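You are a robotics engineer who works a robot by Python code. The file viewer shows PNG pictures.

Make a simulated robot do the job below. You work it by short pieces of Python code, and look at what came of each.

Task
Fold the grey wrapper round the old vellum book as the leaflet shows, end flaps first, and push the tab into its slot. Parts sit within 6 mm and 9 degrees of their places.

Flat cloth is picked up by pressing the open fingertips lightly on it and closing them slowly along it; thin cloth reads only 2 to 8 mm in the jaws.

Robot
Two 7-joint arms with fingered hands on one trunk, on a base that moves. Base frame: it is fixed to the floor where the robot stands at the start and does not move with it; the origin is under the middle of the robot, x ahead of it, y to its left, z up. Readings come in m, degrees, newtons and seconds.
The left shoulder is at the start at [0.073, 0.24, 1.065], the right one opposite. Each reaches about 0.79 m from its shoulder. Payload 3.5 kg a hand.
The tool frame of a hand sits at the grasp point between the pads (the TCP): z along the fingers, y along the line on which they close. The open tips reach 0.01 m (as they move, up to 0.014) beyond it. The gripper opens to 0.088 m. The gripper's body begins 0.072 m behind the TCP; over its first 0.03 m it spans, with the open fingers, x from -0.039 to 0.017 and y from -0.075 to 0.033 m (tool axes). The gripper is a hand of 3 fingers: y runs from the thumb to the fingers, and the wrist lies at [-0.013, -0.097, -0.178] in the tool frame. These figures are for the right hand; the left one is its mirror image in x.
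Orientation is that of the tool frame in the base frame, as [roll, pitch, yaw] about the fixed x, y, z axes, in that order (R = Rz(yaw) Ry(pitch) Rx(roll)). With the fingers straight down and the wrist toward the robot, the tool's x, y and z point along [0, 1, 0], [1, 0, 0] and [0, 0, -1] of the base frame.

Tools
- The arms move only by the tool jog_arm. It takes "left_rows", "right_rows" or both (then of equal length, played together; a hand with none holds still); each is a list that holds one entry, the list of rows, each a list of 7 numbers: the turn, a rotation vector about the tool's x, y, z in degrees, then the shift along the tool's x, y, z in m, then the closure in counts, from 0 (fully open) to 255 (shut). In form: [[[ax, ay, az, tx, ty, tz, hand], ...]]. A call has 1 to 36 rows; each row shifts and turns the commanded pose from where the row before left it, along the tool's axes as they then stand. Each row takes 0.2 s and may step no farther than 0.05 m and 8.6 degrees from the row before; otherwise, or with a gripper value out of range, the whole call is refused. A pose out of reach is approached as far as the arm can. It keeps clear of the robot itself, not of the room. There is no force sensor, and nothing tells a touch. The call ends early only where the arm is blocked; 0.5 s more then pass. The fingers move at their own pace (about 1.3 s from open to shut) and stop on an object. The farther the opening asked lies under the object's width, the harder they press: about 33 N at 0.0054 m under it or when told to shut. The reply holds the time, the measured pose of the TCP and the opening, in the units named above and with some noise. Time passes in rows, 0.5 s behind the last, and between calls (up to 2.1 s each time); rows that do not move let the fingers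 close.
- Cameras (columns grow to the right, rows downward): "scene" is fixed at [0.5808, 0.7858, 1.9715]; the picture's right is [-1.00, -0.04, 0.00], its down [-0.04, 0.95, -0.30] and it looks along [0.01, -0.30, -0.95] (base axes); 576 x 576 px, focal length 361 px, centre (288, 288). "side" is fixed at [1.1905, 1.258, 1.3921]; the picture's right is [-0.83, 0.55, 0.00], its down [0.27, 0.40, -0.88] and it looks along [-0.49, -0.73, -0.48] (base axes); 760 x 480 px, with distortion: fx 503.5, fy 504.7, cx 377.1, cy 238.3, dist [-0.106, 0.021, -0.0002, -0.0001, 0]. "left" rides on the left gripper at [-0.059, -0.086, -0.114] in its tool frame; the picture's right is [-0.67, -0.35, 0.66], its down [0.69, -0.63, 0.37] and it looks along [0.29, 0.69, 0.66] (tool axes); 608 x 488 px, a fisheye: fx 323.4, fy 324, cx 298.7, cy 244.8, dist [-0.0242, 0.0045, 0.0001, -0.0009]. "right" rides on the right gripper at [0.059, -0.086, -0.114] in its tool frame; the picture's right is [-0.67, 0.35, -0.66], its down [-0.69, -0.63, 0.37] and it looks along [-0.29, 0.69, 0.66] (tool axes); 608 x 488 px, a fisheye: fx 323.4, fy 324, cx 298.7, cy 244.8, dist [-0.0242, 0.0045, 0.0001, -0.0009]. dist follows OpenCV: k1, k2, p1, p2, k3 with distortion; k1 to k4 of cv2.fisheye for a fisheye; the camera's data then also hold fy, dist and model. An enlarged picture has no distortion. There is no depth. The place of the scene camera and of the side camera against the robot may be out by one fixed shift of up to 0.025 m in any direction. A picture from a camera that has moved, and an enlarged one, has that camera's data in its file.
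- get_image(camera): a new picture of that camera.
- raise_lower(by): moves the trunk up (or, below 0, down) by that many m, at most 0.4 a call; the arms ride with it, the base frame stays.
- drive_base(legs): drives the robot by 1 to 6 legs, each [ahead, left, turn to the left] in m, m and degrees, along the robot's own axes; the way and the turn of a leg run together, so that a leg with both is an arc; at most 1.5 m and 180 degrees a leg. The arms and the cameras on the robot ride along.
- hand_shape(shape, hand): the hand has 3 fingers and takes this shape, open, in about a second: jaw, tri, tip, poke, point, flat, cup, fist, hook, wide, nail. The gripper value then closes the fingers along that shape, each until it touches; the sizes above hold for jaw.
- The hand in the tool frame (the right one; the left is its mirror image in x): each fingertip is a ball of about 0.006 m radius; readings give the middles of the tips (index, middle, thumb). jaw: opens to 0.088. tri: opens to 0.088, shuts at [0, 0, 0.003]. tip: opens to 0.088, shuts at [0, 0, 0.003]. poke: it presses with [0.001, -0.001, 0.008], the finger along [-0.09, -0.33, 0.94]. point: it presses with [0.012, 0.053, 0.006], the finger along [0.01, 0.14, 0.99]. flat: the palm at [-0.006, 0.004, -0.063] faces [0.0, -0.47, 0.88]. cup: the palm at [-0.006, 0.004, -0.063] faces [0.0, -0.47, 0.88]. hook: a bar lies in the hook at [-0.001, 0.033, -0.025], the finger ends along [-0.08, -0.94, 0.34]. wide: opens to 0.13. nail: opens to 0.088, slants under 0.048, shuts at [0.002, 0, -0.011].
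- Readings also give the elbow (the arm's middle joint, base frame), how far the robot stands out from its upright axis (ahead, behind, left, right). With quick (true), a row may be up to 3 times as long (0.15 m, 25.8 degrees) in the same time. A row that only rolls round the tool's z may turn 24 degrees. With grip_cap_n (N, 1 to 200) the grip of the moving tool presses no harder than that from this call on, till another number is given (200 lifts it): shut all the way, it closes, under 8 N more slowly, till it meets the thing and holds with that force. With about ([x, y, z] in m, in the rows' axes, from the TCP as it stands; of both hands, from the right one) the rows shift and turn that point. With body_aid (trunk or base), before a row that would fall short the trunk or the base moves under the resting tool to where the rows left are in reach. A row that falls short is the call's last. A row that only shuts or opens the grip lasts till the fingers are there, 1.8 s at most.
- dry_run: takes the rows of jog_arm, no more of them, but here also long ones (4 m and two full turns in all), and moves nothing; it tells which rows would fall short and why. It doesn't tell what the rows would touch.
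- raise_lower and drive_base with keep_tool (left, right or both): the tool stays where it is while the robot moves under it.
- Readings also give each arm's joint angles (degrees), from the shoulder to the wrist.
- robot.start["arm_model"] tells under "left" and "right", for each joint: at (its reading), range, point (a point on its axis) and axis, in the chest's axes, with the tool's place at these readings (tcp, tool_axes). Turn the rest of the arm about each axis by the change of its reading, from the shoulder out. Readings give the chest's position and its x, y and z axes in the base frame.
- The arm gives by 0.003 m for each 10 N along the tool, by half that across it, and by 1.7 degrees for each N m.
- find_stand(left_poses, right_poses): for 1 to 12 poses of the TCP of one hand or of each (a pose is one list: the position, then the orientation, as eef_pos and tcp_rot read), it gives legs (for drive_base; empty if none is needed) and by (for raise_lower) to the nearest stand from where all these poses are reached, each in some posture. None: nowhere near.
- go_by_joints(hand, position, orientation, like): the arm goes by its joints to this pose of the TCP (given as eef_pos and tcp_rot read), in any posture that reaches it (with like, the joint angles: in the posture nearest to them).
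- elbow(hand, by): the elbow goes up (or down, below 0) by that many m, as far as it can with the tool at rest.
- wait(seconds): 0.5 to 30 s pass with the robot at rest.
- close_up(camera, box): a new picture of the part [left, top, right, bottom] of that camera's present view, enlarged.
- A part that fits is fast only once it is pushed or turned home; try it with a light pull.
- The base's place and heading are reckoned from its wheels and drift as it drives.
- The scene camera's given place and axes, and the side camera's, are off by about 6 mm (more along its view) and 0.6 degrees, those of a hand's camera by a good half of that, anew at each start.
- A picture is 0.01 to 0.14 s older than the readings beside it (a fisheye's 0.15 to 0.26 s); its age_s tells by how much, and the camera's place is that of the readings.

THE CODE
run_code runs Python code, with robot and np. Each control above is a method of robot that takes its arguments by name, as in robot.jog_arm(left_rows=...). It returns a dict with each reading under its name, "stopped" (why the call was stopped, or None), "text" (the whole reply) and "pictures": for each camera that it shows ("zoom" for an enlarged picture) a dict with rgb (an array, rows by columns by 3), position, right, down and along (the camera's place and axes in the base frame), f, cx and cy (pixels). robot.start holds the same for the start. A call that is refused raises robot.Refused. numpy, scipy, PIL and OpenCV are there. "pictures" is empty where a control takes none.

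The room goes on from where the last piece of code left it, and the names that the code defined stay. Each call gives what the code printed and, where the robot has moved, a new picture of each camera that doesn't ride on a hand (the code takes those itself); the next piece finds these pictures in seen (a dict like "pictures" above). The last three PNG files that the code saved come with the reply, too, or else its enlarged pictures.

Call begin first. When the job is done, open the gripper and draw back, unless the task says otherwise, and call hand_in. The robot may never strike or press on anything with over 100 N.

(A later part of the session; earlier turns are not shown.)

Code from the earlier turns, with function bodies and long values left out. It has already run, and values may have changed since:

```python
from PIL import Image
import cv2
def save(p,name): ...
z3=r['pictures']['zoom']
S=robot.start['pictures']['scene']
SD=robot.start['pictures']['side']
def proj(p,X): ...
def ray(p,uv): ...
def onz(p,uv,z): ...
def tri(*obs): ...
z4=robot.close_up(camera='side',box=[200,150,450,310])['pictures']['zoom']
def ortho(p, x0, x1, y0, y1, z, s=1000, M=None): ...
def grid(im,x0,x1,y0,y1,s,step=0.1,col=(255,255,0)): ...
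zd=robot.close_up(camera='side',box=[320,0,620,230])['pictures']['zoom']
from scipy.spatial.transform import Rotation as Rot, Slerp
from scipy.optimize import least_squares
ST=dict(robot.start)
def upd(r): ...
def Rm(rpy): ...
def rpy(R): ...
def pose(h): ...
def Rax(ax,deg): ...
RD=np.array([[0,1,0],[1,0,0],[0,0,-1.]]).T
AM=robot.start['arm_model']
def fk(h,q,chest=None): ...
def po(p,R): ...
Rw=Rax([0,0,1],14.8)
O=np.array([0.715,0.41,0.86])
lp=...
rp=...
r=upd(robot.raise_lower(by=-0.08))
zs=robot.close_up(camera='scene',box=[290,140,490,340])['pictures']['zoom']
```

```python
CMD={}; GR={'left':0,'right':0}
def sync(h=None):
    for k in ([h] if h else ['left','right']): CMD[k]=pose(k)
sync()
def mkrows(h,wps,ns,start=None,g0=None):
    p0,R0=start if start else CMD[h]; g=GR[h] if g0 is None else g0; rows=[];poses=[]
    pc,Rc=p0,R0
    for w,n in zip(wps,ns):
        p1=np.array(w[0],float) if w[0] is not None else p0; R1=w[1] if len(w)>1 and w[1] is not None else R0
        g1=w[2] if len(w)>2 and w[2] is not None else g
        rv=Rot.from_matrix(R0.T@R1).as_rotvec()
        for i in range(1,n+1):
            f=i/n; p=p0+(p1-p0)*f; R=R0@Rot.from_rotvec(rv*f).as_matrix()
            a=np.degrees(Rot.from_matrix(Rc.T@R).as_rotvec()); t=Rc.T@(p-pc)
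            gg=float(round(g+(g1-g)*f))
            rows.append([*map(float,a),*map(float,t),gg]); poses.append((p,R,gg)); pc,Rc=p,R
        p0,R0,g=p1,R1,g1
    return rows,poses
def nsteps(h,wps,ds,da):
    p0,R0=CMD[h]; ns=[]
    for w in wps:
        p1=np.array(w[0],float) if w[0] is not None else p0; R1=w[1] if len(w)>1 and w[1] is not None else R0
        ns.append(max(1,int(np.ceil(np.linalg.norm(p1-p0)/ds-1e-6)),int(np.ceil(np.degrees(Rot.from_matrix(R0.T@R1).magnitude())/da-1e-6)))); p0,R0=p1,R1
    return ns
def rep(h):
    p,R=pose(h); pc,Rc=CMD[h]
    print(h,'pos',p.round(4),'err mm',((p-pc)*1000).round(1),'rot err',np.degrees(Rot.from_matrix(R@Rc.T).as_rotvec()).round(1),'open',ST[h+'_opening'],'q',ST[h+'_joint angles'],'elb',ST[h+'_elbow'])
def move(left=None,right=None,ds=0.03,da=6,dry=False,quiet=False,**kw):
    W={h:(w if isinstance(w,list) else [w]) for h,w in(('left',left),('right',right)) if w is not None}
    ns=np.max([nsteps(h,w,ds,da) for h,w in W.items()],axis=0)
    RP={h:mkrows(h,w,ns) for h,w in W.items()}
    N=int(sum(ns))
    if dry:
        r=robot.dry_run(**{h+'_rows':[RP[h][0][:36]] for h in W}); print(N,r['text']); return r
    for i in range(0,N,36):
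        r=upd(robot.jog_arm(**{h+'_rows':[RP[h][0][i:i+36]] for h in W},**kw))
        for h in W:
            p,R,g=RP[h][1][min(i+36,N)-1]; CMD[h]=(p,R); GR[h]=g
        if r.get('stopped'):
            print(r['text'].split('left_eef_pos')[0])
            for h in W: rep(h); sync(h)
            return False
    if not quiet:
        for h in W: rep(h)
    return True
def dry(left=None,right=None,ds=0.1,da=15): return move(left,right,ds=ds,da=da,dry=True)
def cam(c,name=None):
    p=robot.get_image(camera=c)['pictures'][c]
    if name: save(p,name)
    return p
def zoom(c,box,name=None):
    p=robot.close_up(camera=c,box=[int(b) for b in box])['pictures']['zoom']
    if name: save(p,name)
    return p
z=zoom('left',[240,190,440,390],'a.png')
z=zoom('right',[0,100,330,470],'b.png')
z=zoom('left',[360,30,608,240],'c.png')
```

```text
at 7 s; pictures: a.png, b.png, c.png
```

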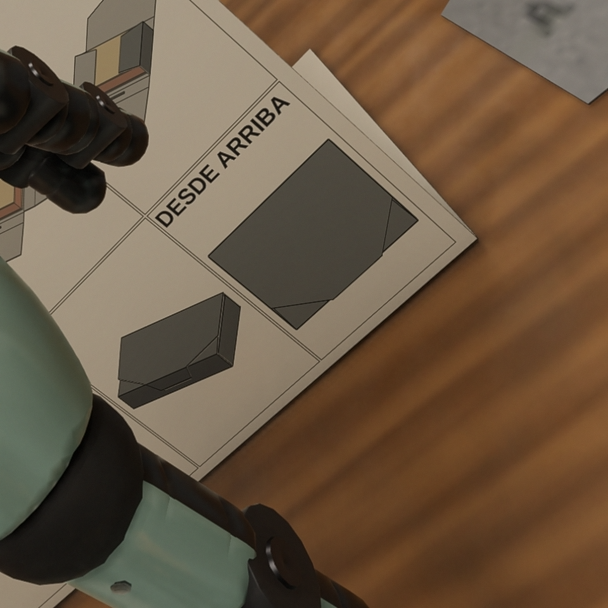

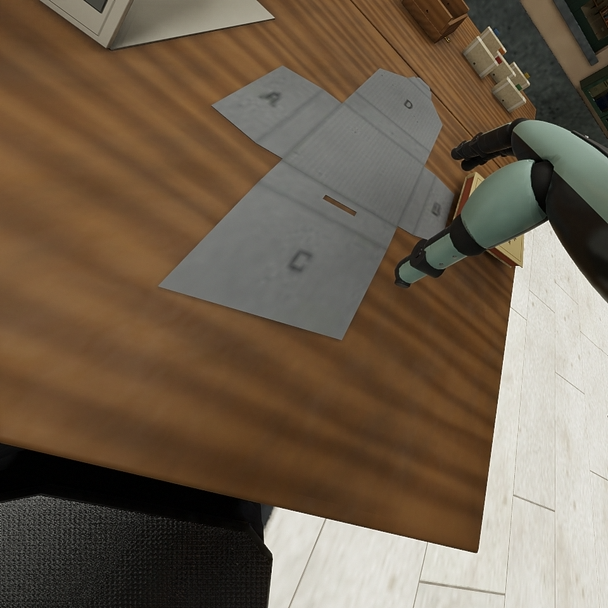

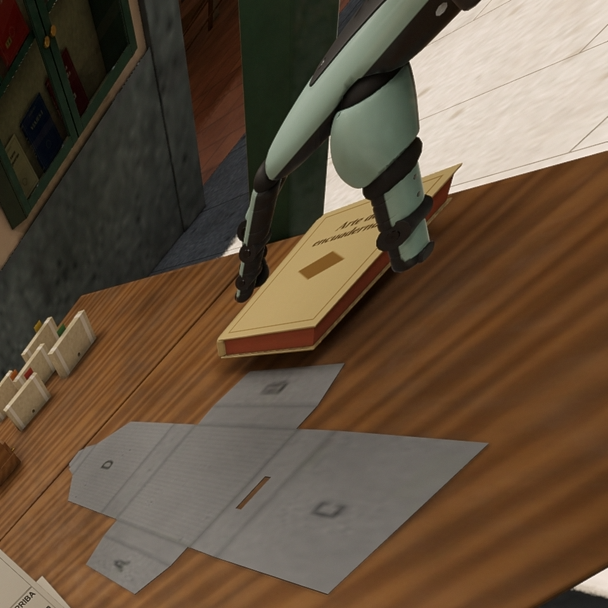

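```python
def ik(h,p,R,q0,reg=1e-4):
    lo=np.array(AM[h]['range'])[:,0]+2; hi=np.array(AM[h]['range'])[:,1]-2
    q0=np.clip(q0,lo+.1,hi-.1)
    def f(q):
        P,Q,_=fk(h,q); return np.r_[(P-p)*10,Rot.from_matrix(Q@R.T).as_rotvec(),reg*(q-q0)]
    s=least_squares(f,q0,bounds=(lo,hi),x_scale=30); P,Q,pts=fk(h,s.x)
    return s.x,np.linalg.norm(P-p),np.degrees(Rot.from_matrix(Q@R.T).magnitude()),pts[3]
def iks(h,p,R,n=15):
    rg=np.array(AM[h]['range']); out=[]
    for i in range(n):
        q,e,a,el=ik(h,np.array(p),R,np.random.uniform(rg[:,0],rg[:,1]))
        if e<0.003 and a<2: out.append((q,el))
    for q,el in sorted(out,key=lambda t:t[1][2]): print(q.round(0),el.round(2))
np.set_printoptions(suppress=True,linewidth=160)
print('L at A'); iks('left',[0.67,0.59,0.87],Rw@RD)
print('L at book'); iks('left',[0.79,0.24,0.9],Rw@RD)
print('R at book'); iks('right',[0.83,0.04,0.9],Rw@RD)
dry(left=([0.6,0.55,1.05],Rw@RD))
```

```text
L at A
[ 46.   2.  19. 118. 115. 144. 119.] [0.41 0.52 0.82]
[  46.    1.   19.  118.   49. -144.   53.] [0.41 0.52 0.82]
[ 42.  21.   5. 118. 136. 143. 143.] [0.39 0.62 0.83]
[  52.  -11.   31.  119.   31. -137.   33.] [0.42 0.45 0.84]
[  42.   26.    2.  118.   71. -140.   78.] [0.39 0.64 0.84]
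[ 60. -21.  43. 119. 104. 128. 104.] [0.43 0.4  0.87]
[ 70.  78. -57. 120.  78. -87.  98.] [0.37 0.78 1.07]
[ 85.  81. -76. 120.  76. -78. 100.] [0.38 0.78 1.11]
[ 110.   81. -106.  120. -143.   65. -112.] [0.38 0.76 1.16]
[139. -15. 145. 119. -38. -59. -67.] [0.47 0.34 1.17]
[139. -15. 145. 119. 110.  59.  81.] [0.47 0.34 1.17]
[139. -15. 145. 119. 110.  59.  81.] [0.47 0.34 1.17]
[ 138.   69. -144.  119. -138.   45.  -89.] [0.41 0.7  1.24]
[ 139.   68. -145.  119. -138.   44.  -88.] [0.41 0.7  1.25]
L at book
[  80.  -21.   -0.   60.   11. -114.   76.] [0.47 0.36 0.95]
[  80.  -21.   -0.   60.   11. -114.   76.] [0.47 0.36 0.95]
[  83.   -9.  -21.   60.  136.  120. -170.] [0.5  0.41 0.96]
[  86.   -3.  -32.   61.   49. -119.   98.] [0.51 0.43 0.98]
[ 120.   14. -100.   62.  101.  -79.  110.] [0.53 0.45 1.15]
[ 125.   12. -108.   61.  106.  -73.  109.] [0.52 0.44 1.17]
[ 135.    6. -128.   61.  -87.   57. -109.] [0.5 0.4 1.2]
R at book
[  59.   16.   24.   91.   57. -129.   32.] [0.53 0.03 0.88]
[ 56.  27.  12.  91. 162. 123. 135.] [ 0.52 -0.03  0.89]
[ 72.  -2.  50.  92. 118. 127.  96.] [0.54 0.13 0.92]
[  57.   54.  -17.   91. -158.   98.  170.] [ 0.51 -0.13  0.96]
[ 70.  71. -46.  92.  88. -76.  52.] [ 0.51 -0.17  1.05]
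[111. -10. 107.  93.  99.  93.  81.] [0.55 0.21 1.07]
[ 83.  76. -66.  93.  91. -64.  52.] [ 0.51 -0.17  1.09]
[  92.   78.  -80.   93. -118.   57. -159.] [ 0.51 -0.16  1.12]
[104.  78. -96.  93.  94. -50.  51.] [ 0.51 -0.16  1.15]
[-64. 145.  65.  82. 106. -39.  41.] [ 0.5  -0.12  1.17]
[ -64.  145.   65.   82.  -94.   39. -159.] [ 0.5  -0.12  1.17]
[ -64.  145.   65.   82.  -94.   39. -159.] [ 0.5  -0.12  1.17]
[134.   7. 145.  92. -59. -59. -71.] [0.54 0.17 1.2 ]
[134.   7. 145.  92.  90.  59.  78.] [0.54 0.17 1.2 ]
[ 125.   72. -128.   92.  100.  -33.   48.] [ 0.51 -0.12  1.2 ]
3 every row is in reach
left fingertips at the last pose, as now bent (base frame): [[0.649, 0.559, 1.048], [0.647, 0.573, 1.047], [0.552, 0.538, 1.049]]
at 7 s; pictures: scene, side
```

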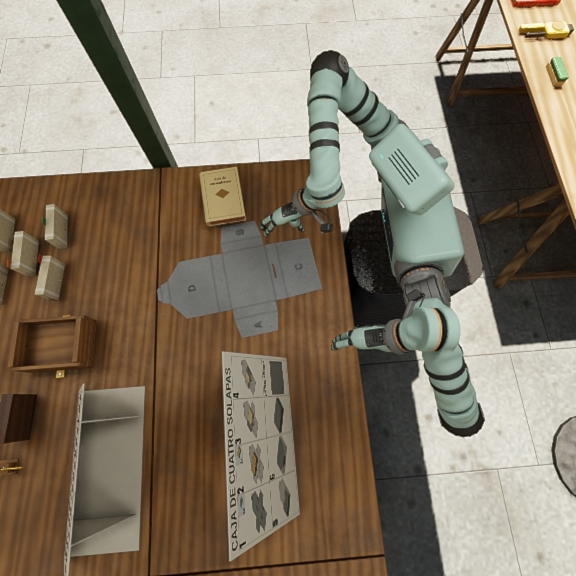

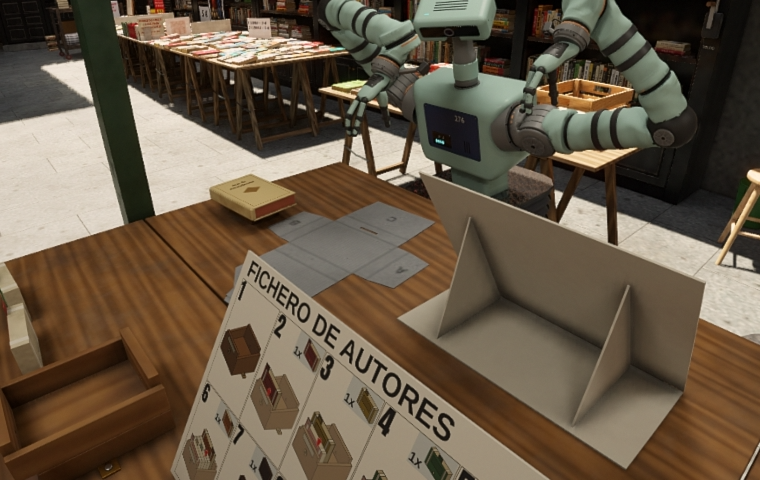

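```python
VIEWS=[]
def view(h,name=None):
    r=robot.get_image(camera=h); p=r['pictures'][h]; p=dict(p); p['hand']=h; p['tool']=pose(h); VIEWS.append(p)
    if name: save(p,name)
    return p
view('right');view('left')
move(right=([0.62,0.15,1.05],Rw@RD)); upd(robot.wait(seconds=0.5)); view('right','a.png')
q,e,a,el=ik('left',np.array([0.48,0.55,1.15]),Rw@RD,np.array([120,65,-90,115,100,-90,110.])); print(q,e,a,el)
r=upd(robot.go_by_joints(hand='left',position=[0.48,0.55,1.15],orientation=list(map(float,rpy(Rw@RD))),like=list(map(float,q))))
CMD['left']=(np.array([0.48,0.55,1.15]),Rw@RD); rep('left'); view('left','b.png')
```

```text
right pos [0.6227 0.1486 1.051 ] err mm [ 2.7 -1.4  1. ] rot err [-0.2  0.1  0.2] open 0.0876 q [140.2, 86.2, -97.5, 133.8, -114.4, 82.4, -132.7] elb [0.447, -0.1647, 1.2419]
[ 148.50732465  100.9963792   -78.56018594  134.59541369  149.87101395 -121.24628416  114.44554777] 2.7425859881382872e-06 0.0018987686385232676 [0.2602715  0.77518603 1.22312879]
left pos [0.4806 0.5496 1.1509] err mm [ 0.6 -0.4  0.9] rot err [-0.1  0.2 -0. ] open 0.0878 q [143.9, 100.3, -71.9, 134.4, 152.5, -124.0, 117.0] elb [0.268, 0.778, 1.2201]
at 15 s; pictures: scene, side, a.png, b.png
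```

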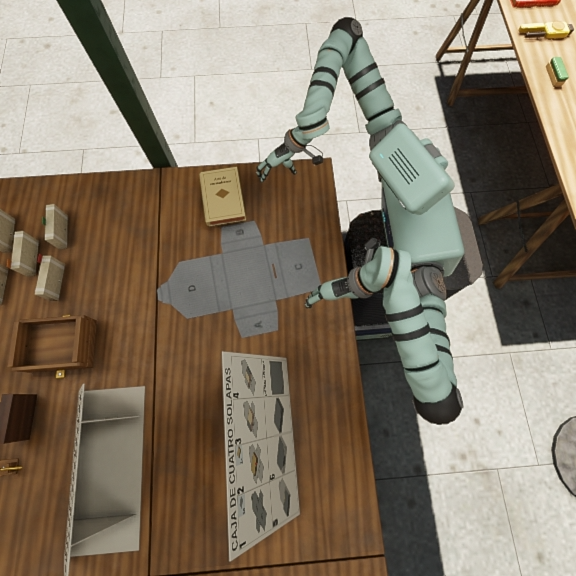

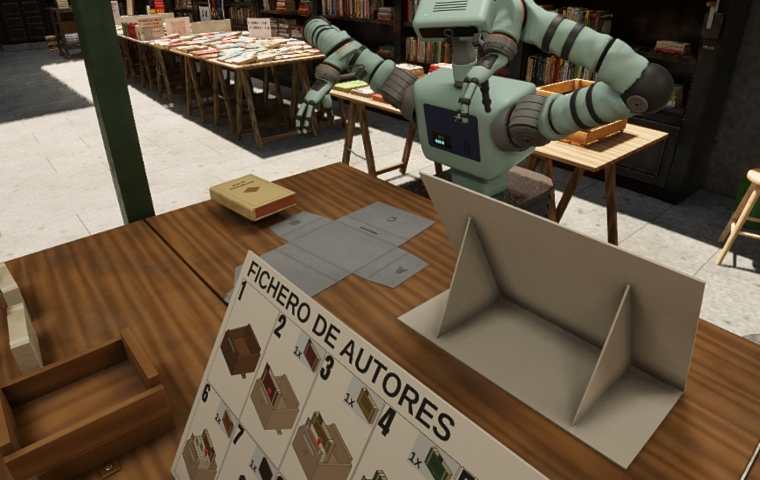

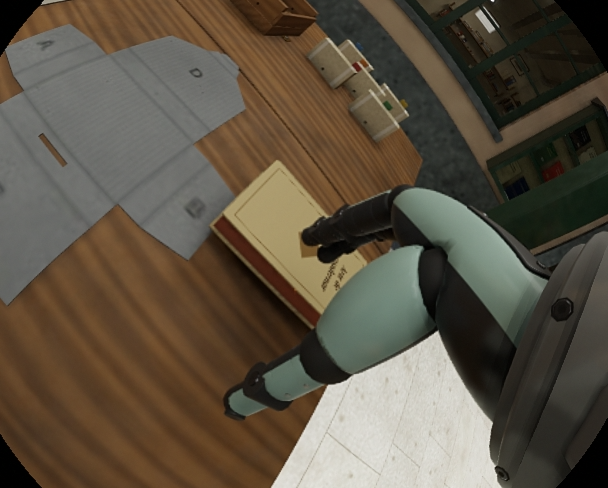

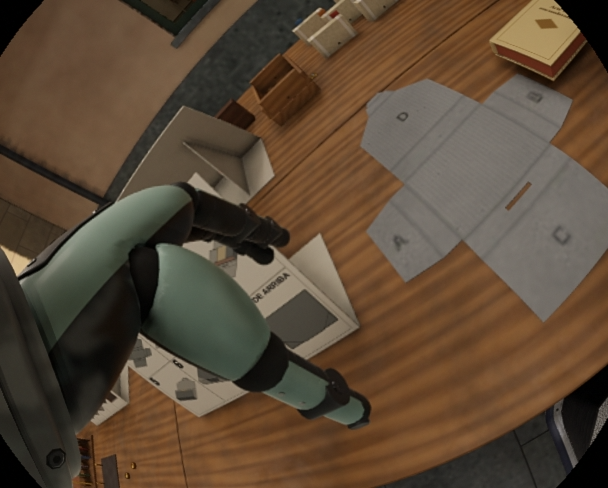

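```python
def look(h,p,R,name=None):
    move(**{h:(p,R)},quiet=True); upd(robot.wait(seconds=0.5)); rep(h); return view(h,name)
look('left',[0.62,0.52,1.03],Rw@RD)
look('left',[0.66,0.50,1.00],Rax([0,0,1],-25)@RD,'a.png')
look('left',[0.60,0.50,1.08],Rax([0,1,0],20)@RD)
look('left',[0.50,0.58,1.10],Rw@RD)
look('right',[0.66,0.26,1.02],Rw@RD)
look('right',[0.68,0.28,1.02],Rax([0,0,1],50)@RD,'b.png')
look('right',[0.62,0.25,1.08],Rw@Rax([0,1,0],20)@RD)
look('right',[0.74,0.06,1.05],Rw@RD,'c.png')
```

```text
left pos [0.6224 0.5194 1.0303] err mm [ 2.4 -0.6  0.3] rot err [-0.1  0.2 -0. ] open 0.0878 q [121.8, 82.6, -82.4, 127.9, 110.8, -98.1, 111.5] elb [0.3725, 0.7502, 1.2063]
left pos [0.6619 0.5002 0.9999] err mm [ 1.9  0.2 -0.1] rot err [-0.3  0.1  0.1] open 0.0878 q [104.3, 82.1, -72.2, 117.9, 108.2, -69.8, 52.2] elb [0.3805, 0.764, 1.1623]
left pos [0.6004 0.4989 1.081 ] err mm [ 0.4 -1.1  1. ] rot err [ 0.1 -0.2 -0. ] open 0.0878 q [128.9, 77.3, -82.7, 110.5, 141.6, -106.3, 88.4] elb [0.3853, 0.7279, 1.2299]
left pos [0.4973 0.5828 1.101 ] err mm [-2.7  2.8  1. ] rot err [-0.2  0.  -0.1] open 0.0878 q [137.2, 108.7, -77.3, 139.4, 137.3, -111.1, 104.4] elb [0.2338, 0.7903, 1.1891]
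right pos [0.6603 0.2604 1.0184] err mm [ 0.3  0.4 -1.6] rot err [-0.2  0.1  0.2] open 0.0876 q [135.2, 61.2, -96.9, 120.2, -120.0, 79.5, -119.1] elb [0.5212, -0.054, 1.2558]
right pos [0.6808 0.279  1.0207] err mm [ 0.8 -1.   0.7] rot err [-0.   0.3 -0.2] open 0.0876 q [125.7, 63.7, -91.4, 110.9, -100.5, 59.1, -160.6] elb [0.5322, -0.0768, 1.2231]
right pos [0.62   0.2503 1.0807] err mm [0.  0.3 0.7] rot err [ 0.1  0.2 -0.1] open 0.0876 q [142.0, 59.9, -95.9, 106.1, -93.9, 93.3, -143.6] elb [0.5016, -0.0446, 1.2827]
right pos [0.7394 0.0603 1.0493] err mm [-0.6  0.3 -0.7] rot err [-0.1  0.3  0.1] open 0.0876 q [130.3, 90.4, -100.1, 110.8, -108.2, 72.4, -158.5] elb [0.4444, -0.1808, 1.214]
at 34 s; pictures: scene, side, a.png, b.png, c.png
```

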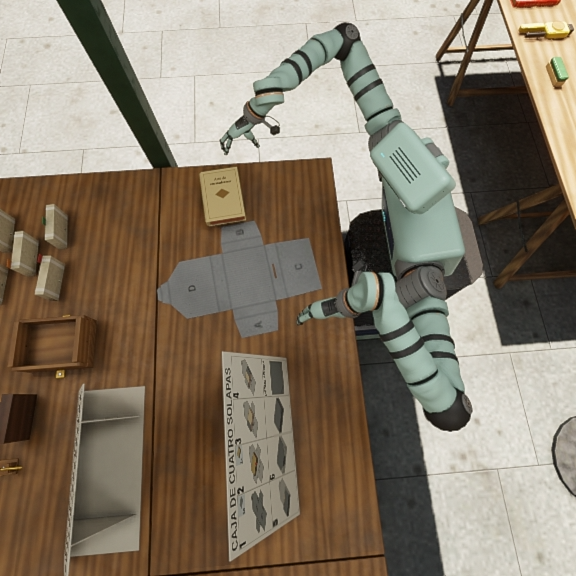

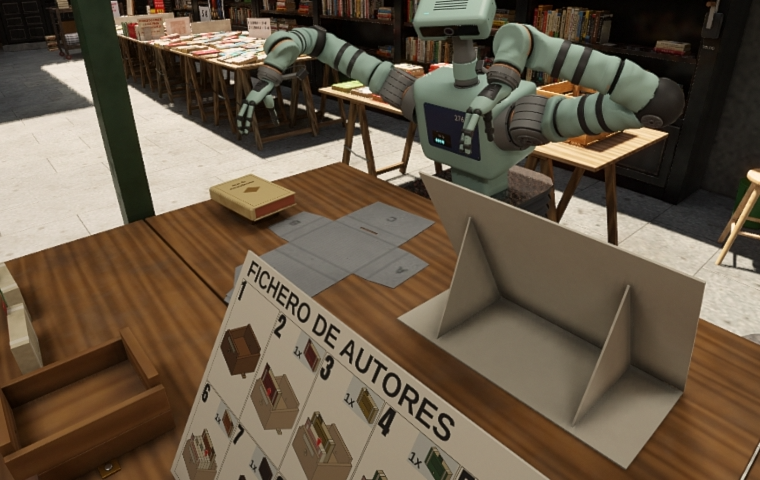

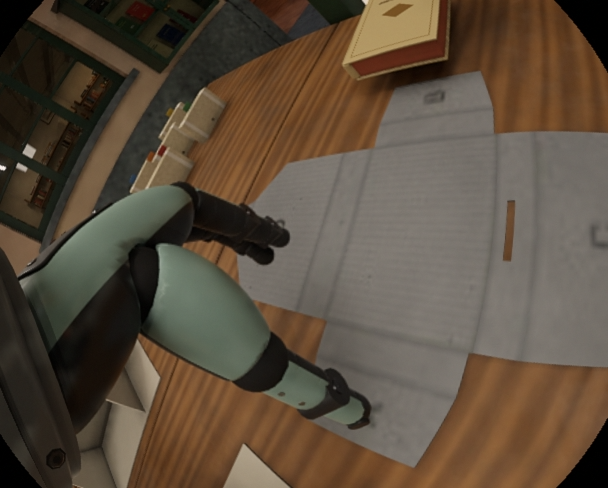

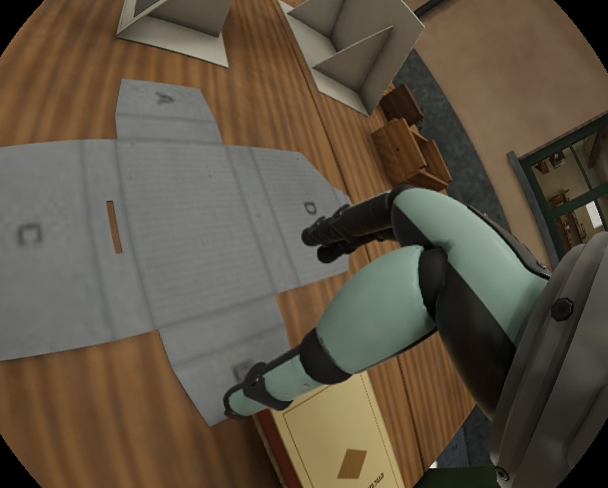

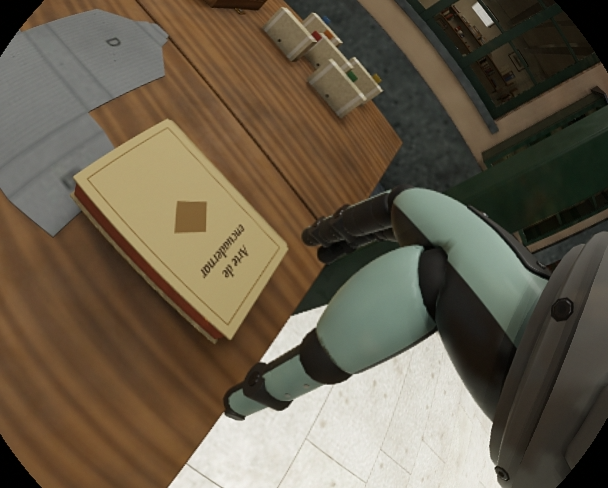

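```python
def TW(O,R):
    M=np.eye(4);M[:3,:3]=R;M[:3,3]=O;return M
M=TW([0.715,0.41,0.0],Rw)
ims=[grid(ortho(p,-0.26,0.34,-0.24,0.24,0.862,1500,M),-0.26,0.34,-0.24,0.24,1500,0.05) for p in (VIEWS[8],VIEWS[4])]
Image.fromarray(np.hstack(ims)).save('a.png')
ims=[grid(ortho(p,-0.26,0.34,-0.24,0.24,0.85,1500,M),-0.26,0.34,-0.24,0.24,1500,0.05) for p in (z3,z4)]
Image.fromarray(np.hstack(ims)).save('b.png')
for p in VIEWS:
    P,R=p['tool']; print(p['hand'],(R.T@(p['position']-P)).round(4),(R.T@p['along']).round(3))
```

```text
right [ 0.0574 -0.0868 -0.1137] [-0.287  0.695  0.66 ]
left [-0.0572 -0.0849 -0.1141] [0.285 0.696 0.659]
right [ 0.0582 -0.0847 -0.1129] [-0.285  0.693  0.662]
left [-0.0583 -0.086  -0.1129] [0.284 0.694 0.661]
left [-0.0584 -0.0851 -0.116 ] [0.286 0.694 0.661]
left [-0.0594 -0.0858 -0.1137] [0.285 0.695 0.66 ]
left [-0.0586 -0.0864 -0.115 ] [0.285 0.694 0.661]
left [-0.0581 -0.0854 -0.1146] [0.288 0.693 0.661]
right [ 0.058  -0.0863 -0.1129] [-0.286  0.692  0.662]
right [ 0.0589 -0.0862 -0.1122] [-0.286  0.695  0.659]
right [ 0.0573 -0.0842 -0.1124] [-0.286  0.694  0.66 ]
right [ 0.056 -0.087 -0.112] [-0.285  0.694  0.661]
at 34 s; pictures: a.png, b.png
```

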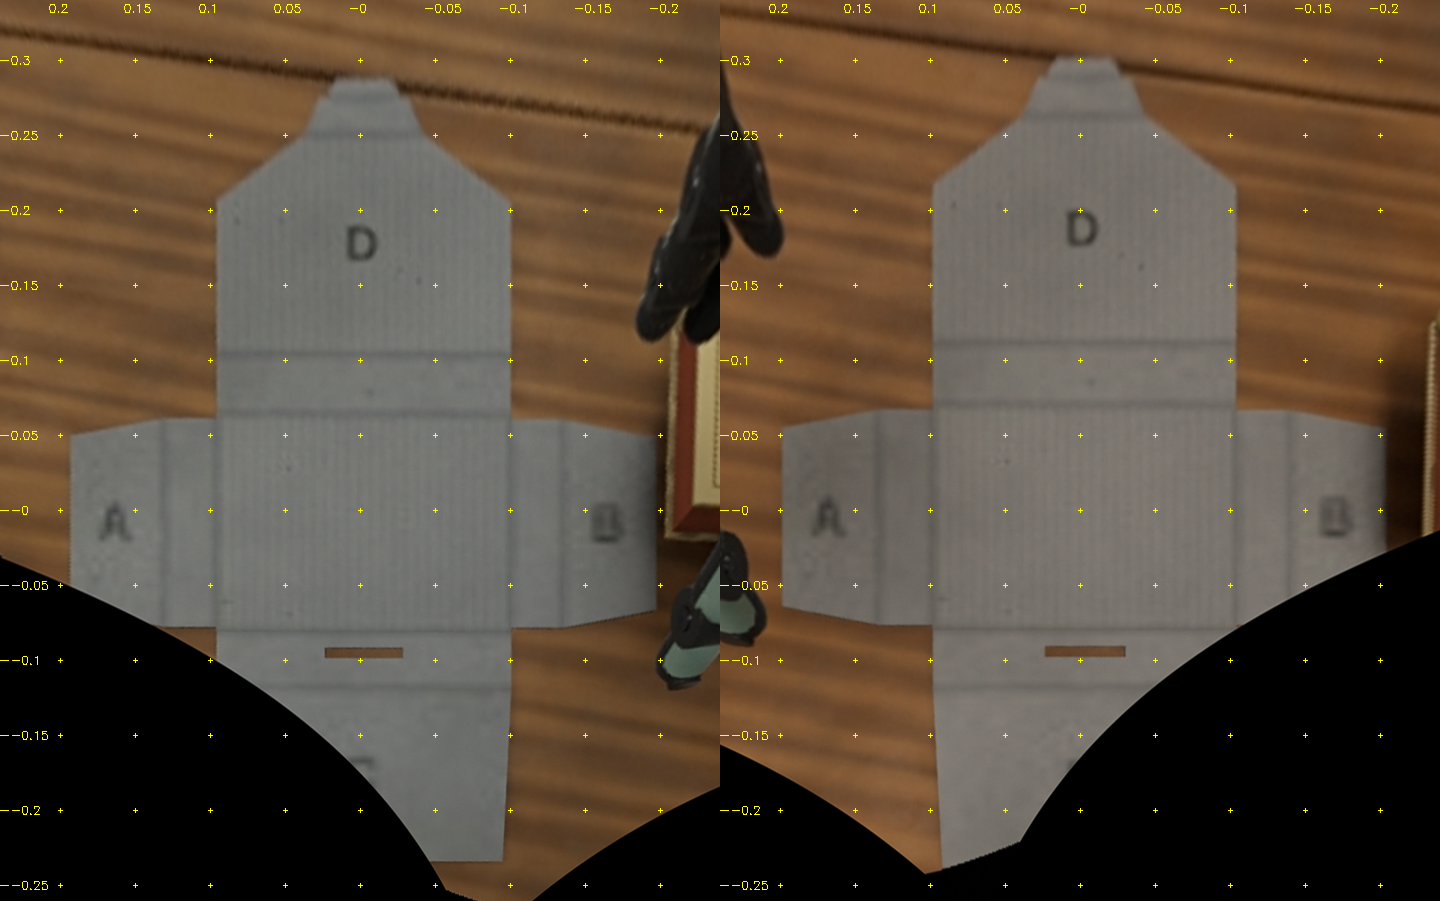

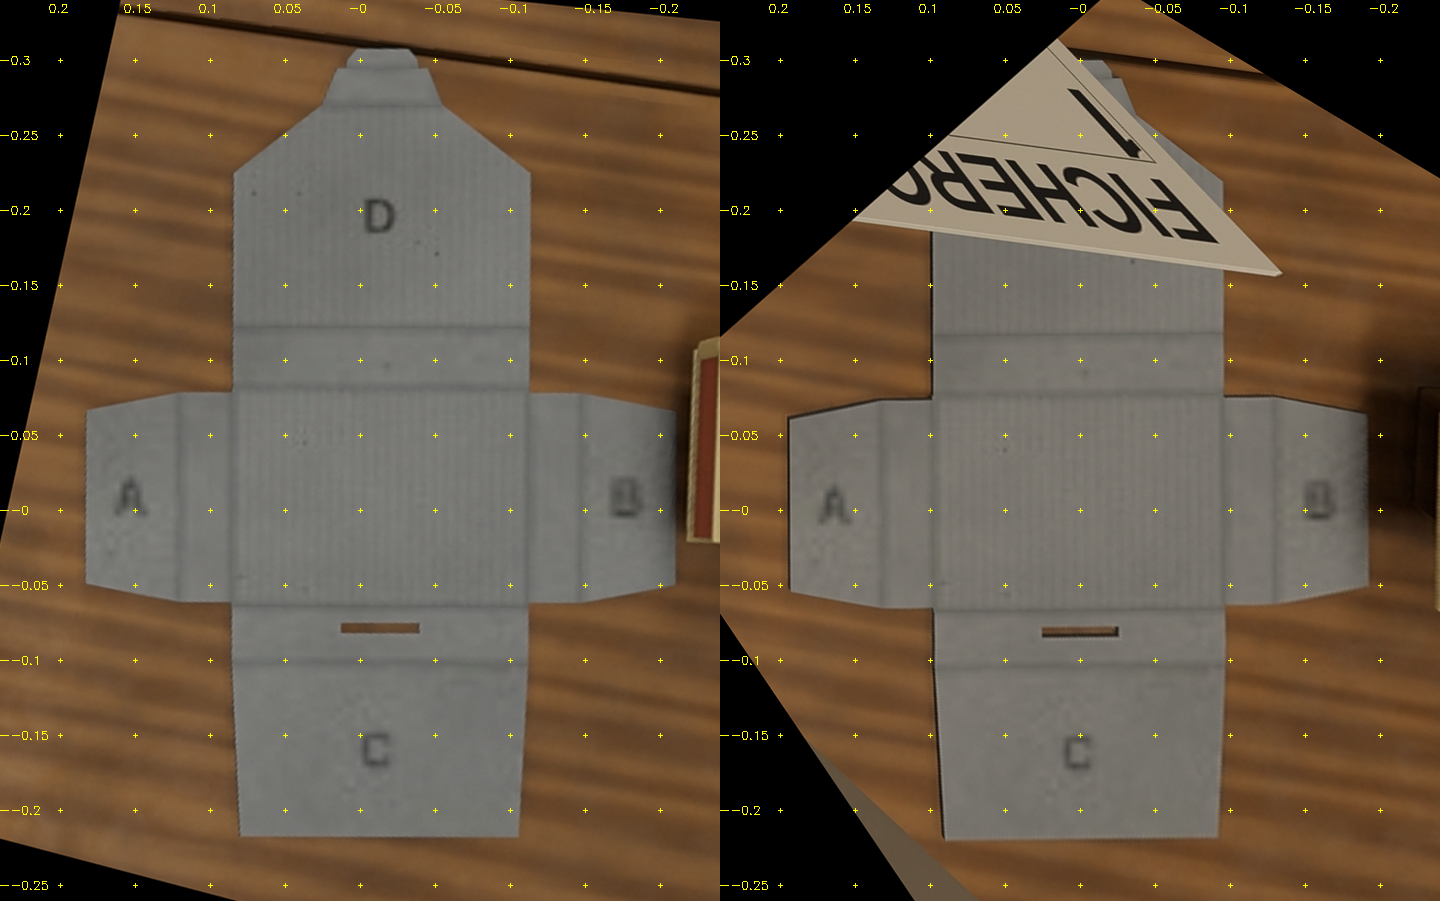

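```python
half=np.array([[-0.226,0.093],[-0.111,0.0985],[-0.070,0.0985],[-0.070,0.134],[-0.058,0.196],[0.058,0.196],[0.070,0.134],[0.070,0.0985],[0.216,0.0985],[0.261,0.040],[0.286,0.030],[0.286,0.0235],[0.299,0.018]])
def poly(half): return np.vstack([half,half[::-1]*[1,-1]])
def rays(p,uv):
    fx=p['f']; fy=p.get('fy',fx); dist=p.get('dist')
    a=(uv[:,0]-p['cx'])/fx;b=(uv[:,1]-p['cy'])/fy
    if dist is not None and p.get('model','')=='fisheye':
        thd=np.hypot(a,b)+1e-12; th=thd
        for _ in range(20): th=thd/(1+dist[0]*th**2+dist[1]*th**4+dist[2]*th**6+dist[3]*th**8)
        v=np.c_[np.sin(th)*a/thd,np.sin(th)*b/thd,np.cos(th)]
    elif dist is not None:
        K=np.array([[fx,0,p['cx']],[0,fy,p['cy']],[0,0,1.]]); q=cv2.undistortPoints(uv.reshape(-1,1,2).astype(float),K,np.array(dist,float))[:,0]; v=np.c_[q,np.ones(len(q))]
    else: v=np.c_[a,b,np.ones(len(a))]
    return v/np.linalg.norm(v,axis=1)[:,None]
def Cm(p): return np.array([p['right'],p['down'],p['along']]).T
def corr(p,c):
    q=dict(p); C=Cm(p); q['position']=np.array(p['position'])+C@c[:3]; C2=C@Rot.from_rotvec(c[3:]).as_matrix()
    q['right'],q['down'],q['along']=C2.T; return q
from scipy.ndimage import map_coordinates
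def edgepts(p,pc,W,half,rng=0.018):
    # sample along outline, search grey->brown transition
    P=poly(half); rgb=np.asarray(p['rgb']).astype(float); out=[]
    sat=(rgb[...,0]-rgb[...,2])/(rgb.sum(-1)/3+1); lum=rgb.sum(-1)/3
    Rz=Rax([0,0,1],W[3])
    for i in range(len(P)):
        a,b=P[i],P[(i+1)%len(P)]; L=np.linalg.norm(b-a)
        if L<0.02: continue
        t=(b-a)/L; n=np.array([-t[1],t[0]])
        for s in np.arange(0.008,L-0.007,0.008):
            d=np.arange(-rng,rng,0.0002); q=a+t*s+n*d[:,None]; X=np.c_[q,np.zeros(len(q))]@Rz.T+W[:3]
            uv=proj(pc,X)
            if uv.min()<3 or uv[:,0].max()>rgb.shape[1]-4 or uv[:,1].max()>rgb.shape[0]-4: continue
            S_=map_coordinates(sat,[uv[:,1],uv[:,0]],order=1); L_=map_coordinates(lum,[uv[:,1],uv[:,0]],order=1)
            if not(S_[:5].max()<0.22 and S_[-5:].min()>0.5 and L_[:5].min()>70 and L_[-5:].min()>45): continue
            k=np.argmax(S_>(S_[:5].mean()+S_[-5:].mean())/2)
            if L_[:max(k-15,1)].min()<65 or (S_[k+12:]<0.4).any(): continue
            out.append((i,*uv[k]))
    return np.array(out).reshape(-1,3)
OBS=[(p,p['hand']) for p in VIEWS]+[(z3,'scene'),(z4,'side')]
CN=['left','right','scene','side']
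CC={k:np.zeros(6) for k in CN}; CC['scene'][:3]=Cm(S).T@[-0.01,0.01,0.012]; CC['side'][:3]=Cm(SD).T@[-0.005,0.0,0.012]
Wp=np.array([0.709,0.407,0.862,14.8])
for it,rg in enumerate((0.014,0.008,0.005)):
    E=[edgepts(p,corr(p,CC[k]),Wp,half,rg) for p,k in OBS]; V=[rays(p,e[:,1:]) for (p,k),e in zip(OBS,E)]
    half0=half.copy()
    def res(x,detail=False):
        W=x[:4]; cc={k:x[4+6*i:10+6*i] for i,k in enumerate(CN)}; hf=half+x[28:54].reshape(-1,2); P=poly(hf); Rz=Rax([0,0,1],W[3]); R=[]
        for j,((p,k),e,v) in enumerate(zip(OBS,E,V)):
            q=corr(p,cc[k]); d=v@Cm(q).T; o=q['position']+x[54+3*j:57+3*j]; X=o+d*((W[2]-o[2])/d[:,2])[:,None]; U=((X-W[:3])@Rz)[:,:2]
            i=e[:,0].astype(int); a=P[i]; b=P[(i+1)%len(P)]; t=(b-a)/np.linalg.norm(b-a,axis=1)[:,None]
            R.append(((U-a)[:,1]*t[:,0]-(U-a)[:,0]*t[:,1])/0.001)
        if detail: return R
        pr=[cc[k]/np.array(s) for k,s in zip(CN,([.004]*3+[.007]*3,[.004]*3+[.007]*3,[.02]*3+[.012]*3,[.02]*3+[.012]*3))]
        return np.concatenate(R+pr+[x[28:54]/0.002,x[54:]/0.0004,[(hf[2,0]+hf[7,0])/0.00001]])
    x0=np.r_[Wp,np.concatenate([CC[k] for k in CN]),np.zeros(26),np.zeros(3*len(OBS))]
    s=least_squares(res,x0,loss='soft_l1',x_scale=np.r_[[.001]*3,.1,[.001]*(len(x0)-4)]); x=s.x
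    print([(len(r),round(float(np.median(abs(r))),2)) for r in res(x,True) if len(r)])
    Wp=x[:4]; CC={k:x[4+6*i:10+6*i] for i,k in enumerate(CN)}; half=half+x[28:54].reshape(-1,2)
    print(Wp.round(4))
print({k:v.round(4) for k,v in CC.items()}); print(half.round(4)); print((x[54:].reshape(-1,3)*1000).round(1))
```

```text
[(159, 0.24), (155, 0.21), (123, 0.2), (153, 0.15), (117, 0.1), (110, 0.14), (169, 0.14), (140, 0.11), (119, 0.16), (126, 0.23), (167, 0.16), (73, 0.16), (168, 0.11), (137, 0.1)]
[ 0.7099  0.4066  0.8618 14.8714]
[(161, 0.22), (155, 0.2), (127, 0.18), (154, 0.18), (117, 0.14), (112, 0.09), (168, 0.11), (139, 0.13), (122, 0.16), (127, 0.24), (168, 0.15), (74, 0.18), (170, 0.1), (146, 0.11)]
[ 0.7099  0.4066  0.8617 14.8744]
[(159, 0.25), (149, 0.14), (129, 0.14), (140, 0.12), (117, 0.13), (107, 0.11), (169, 0.11), (114, 0.12), (123, 0.16), (128, 0.24), (169, 0.17), (73, 0.18), (167, 0.14), (149, 0.12)]
[ 0.7099  0.4066  0.8617 14.8831]
{'left': array([ 0.0054, -0.    ,  0.0086,  0.0009,  0.0003, -0.0025]), 'right': array([-0.0001, -0.0024,  0.0012, -0.0019,  0.0026, -0.0031]), 'scene': array([ 0.0096, -0.0081, -0.0113, -0.0096,  0.0057, -0.006 ]), 'side': array([ 0.0059, -0.0137, -0.0077,  0.0009,  0.0003,  0.0045])}
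[[-0.2261  0.0926]
 [-0.111   0.0987]
 [-0.0702  0.0988]
 [-0.0702  0.1331]
 [-0.0582  0.1959]
 [ 0.0585  0.1958]
 [ 0.0705  0.1319]
 [ 0.0702  0.0986]
 [ 0.2159  0.0989]
 [ 0.2609  0.0404]
 [ 0.2859  0.0298]
 [ 0.286   0.0235]
 [ 0.2984  0.018 ]]
[[ 1.5  1.8 -2. ]
 [ 0.9  0.2 -1. ]
 [-0.5 -0.6  0.5]
 [-0.1  0.9  0.1]
 [-1.3  0.1  0.1]
 [-0.8  0.   1.1]
 [ 0.9 -0.2 -0.5]
 [-0.1 -1.4 -0. ]
 [ 0.2  0.3  0.5]
 [-0.1  0.  -0.4]
 [-1.  -0.8  0.5]
 [ 0.6 -0.  -0.1]
 [-0.  -0.   0. ]
 [-0.   0.   0. ]]
at 34 s; pictures: none, as the robot has not moved
```

```python
O=Wp[:3].copy(); Rw=Rax([0,0,1],Wp[3]); ZT=0.860
def cam(c,name=None):
    p=corr(robot.get_image(camera=c)['pictures'][c],CC[c])
    if name: save(p,name)
    return p
def zoom(c,box,name=None):
    p=corr(robot.close_up(camera=c,box=[int(b) for b in box])['pictures']['zoom'],CC[c])
    if name: save(p,name)
    return p
def vview(c,X,half_m,name=None,up=(0,0,1),N=700,base=None):
    # virtual pinhole view aimed at X, half-width half_m at X
    b=base or cam(c); X=np.array(X,float); d=X-b['position']; D=np.linalg.norm(d); a=d/D
    r=np.cross(a,up); r/=np.linalg.norm(r); dn=np.cross(a,r)
    v=dict(position=b['position'],right=r,down=dn,along=a,f=N/2*D/half_m,cx=N/2,cy=N/2)
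    uu,vv=np.meshgrid(np.arange(N),np.arange(N)); P=b['position']+a+((uu-N/2)/v['f'])[...,None]*r+((vv-N/2)/v['f'])[...,None]*dn
    m=proj(b,P).astype(np.float32); im=cv2.remap(np.asarray(b['rgb']),m[...,0],m[...,1],cv2.INTER_CUBIC)
    Hh,Ww=b['rgb'].shape[:2]; box=[max(0,m[...,0].min()),max(0,m[...,1].min()),min(Ww,m[...,0].max()),min(Hh,m[...,1].max())]
    try:
        z=zoom(c,box)
        if z['f']>b['f']*1.1:
            m=proj(z,P).astype(np.float32); im2=cv2.remap(np.asarray(z['rgb']),m[...,0],m[...,1],cv2.INTER_CUBIC)
            ok=(m[...,0]>1)&(m[...,0]<z['rgb'].shape[1]-2)&(m[...,1]>1)&(m[...,1]<z['rgb'].shape[0]-2)&((P-z['position'])@z['along']>0); im[ok]=im2[ok]
    except robot.Refused as e: print('zoom refused',e)
    v['rgb']=im
    if name: save(v,name)
    return v
def Wd(u,v,z=0): return O+Rw@np.array([u,v,z],float)
def toW(X): return (np.asarray(X)-O)@Rw
bs=vview('scene',[0.81,0.145,0.91],0.14,'a.png',up=Rw[:,0])
bd=vview('side',[0.81,0.145,0.90],0.14,'b.png')
br=vview('right',[0.81,0.145,0.90],0.15,'c.png')
```

```text
at 34 s; pictures: a.png, b.png, c.png
```

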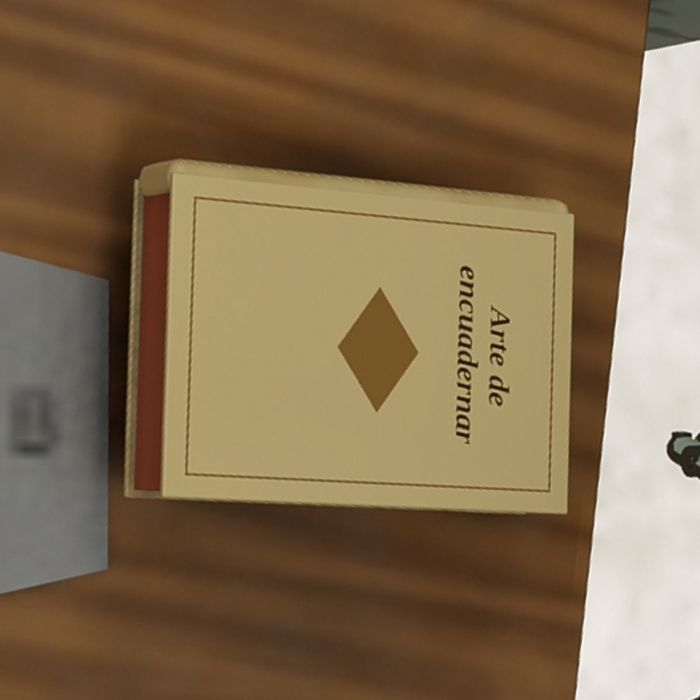

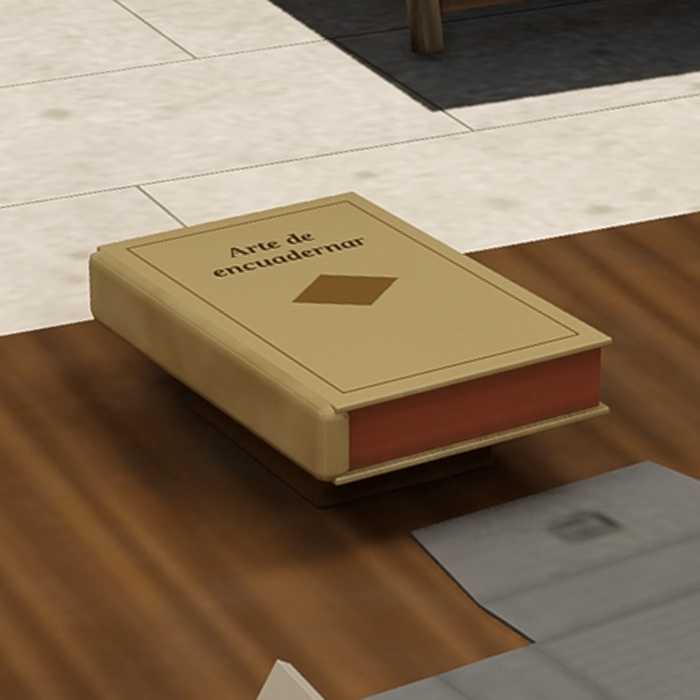

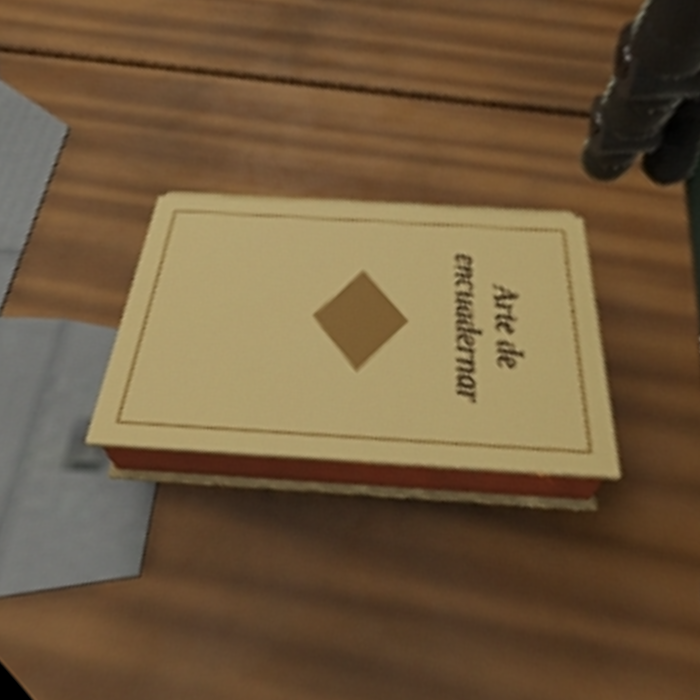

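```python
pts={'fore+ top':((161,497),(612,340),(86,442)),'fore- top':((567,513),(354,192),(621,477)),'sp+ top':((172,173),(335,409),(159,196)),'sp- top':((574,214),(97,247),(583,217)),
'f1':((186,474),(579,333),(119,421)),'f2':((549,491),(351,202),(591,452)),'f3':((555,233),(126,245),(565,230)),'f4':((195,197),(343,392),(176,211))}
for k,(a,b,c) in pts.items():
    X,e=tri((bs,a),(bd,b),(br,c)); print(k,X.round(4),toW(X).round(4),e)
X,e=tri((bs,(124,497)),(bd,(609,411)),(br,(111,478))); print('fore+ bot',toW(X).round(4),e)
X,e=tri((bs,(133,180)),(bd,(337,486))); print('sp+ bot',toW(X).round(4),e)
print('spine',toW(onz(bs,(178,159),0.918)),toW(onz(bs,(555,199),0.918)))
print('block',toW(onz(bd,(324,508),0.86)),toW(onz(bd,(493,465),0.86)),toW(onz(bd,(196,417),0.86)))
```

```text
fore+ top [0.729  0.2198 0.9235] [-0.0295 -0.1855  0.0619] [0.0002, 0.0001, 0.0002]
fore- top [0.7715 0.0346 0.9237] [-0.036  -0.3754  0.0621] [0.0005, 0.0005, 0.0003]
sp+ top [0.8499 0.2475 0.9237] [ 0.0944 -0.1897  0.0621] [0.0003, 0.0004, 0.0001]
sp- top [0.8924 0.0625 0.9239] [ 0.088  -0.3795  0.0623] [0.0002, 0.0002, 0.0002]
f1 [0.7398 0.2121 0.9247] [-0.021  -0.1957  0.063 ] [0.0003, 0.0004, 0.0004]
f2 [0.7775 0.0461 0.9243] [-0.0273 -0.3657  0.0627] [0.0008, 0.0012, 0.0007]
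f3 [0.8816 0.0696 0.9252] [ 0.0793 -0.3699  0.0635] [0.001, 0.0007, 0.0006]
f4 [0.8433 0.236  0.9246] [ 0.0851 -0.1992  0.0629] [0.0004, 0.0003, 0.0004]
fore+ bot [-0.0297 -0.1861  0.0313] [0.0005, 0.0004, 0.0003]
sp+ bot [ 0.0943 -0.1892  0.0312] [0.0, 0.0]
spine [ 0.1005006  -0.19527742  0.0563445 ] [ 0.09461736 -0.37402225  0.0563445 ]
block [ 0.07201479 -0.23259926 -0.0016555 ] [-0.00531898 -0.22801087 -0.0016555 ] [ 0.06965231 -0.33282025 -0.0016555 ]
at 34 s; pictures: none, as the robot has not moved
```

```python
move(left=([0.46,0.80,1.15],Rax([0,0,1],35)@RD)); upd(robot.wait(seconds=0.5))
b=cam('left','a.png')
Sc=corr(S,CC['scene']); SDc=corr(SD,CC['side'])
TR=tri((Sc,(222.5,352)),(SDc,(420,172)))[0]; TL=tri((Sc,(230,559)),(SDc,(704,283)))[0]; BR=onz(Sc,(286,357.5),0.863); BL=onz(Sc,(299.5,516),0.863)
print(TR,TL,BR,BL)
def LF(a,b_): return TL+(TR-TL)*a+(BR-TR)*b_
v1=vview('left',LF(0.86,0.36),0.06,'b.png',N=900); v2=vview('left',LF(0.62,0.36),0.06,'c.png',N=900)
```

```text
left pos [0.4588 0.8004 1.1511] err mm [-1.2  0.4  1.1] rot err [-0.1  0.2 -0.1] open 0.0878 q [137.7, 126.6, -79.2, 113.2, 136.2, -128.7, 84.9] elb [0.1606, 0.7944, 1.1406]
[0.72357565 0.68621009 1.12443758] [0.66870577 1.10100134 1.12398541] [0.57467527 0.66445406 0.863     ] [0.51853285 1.08921833 0.863     ]
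at 37 s; pictures: scene, side, a.png, b.png, c.png
```

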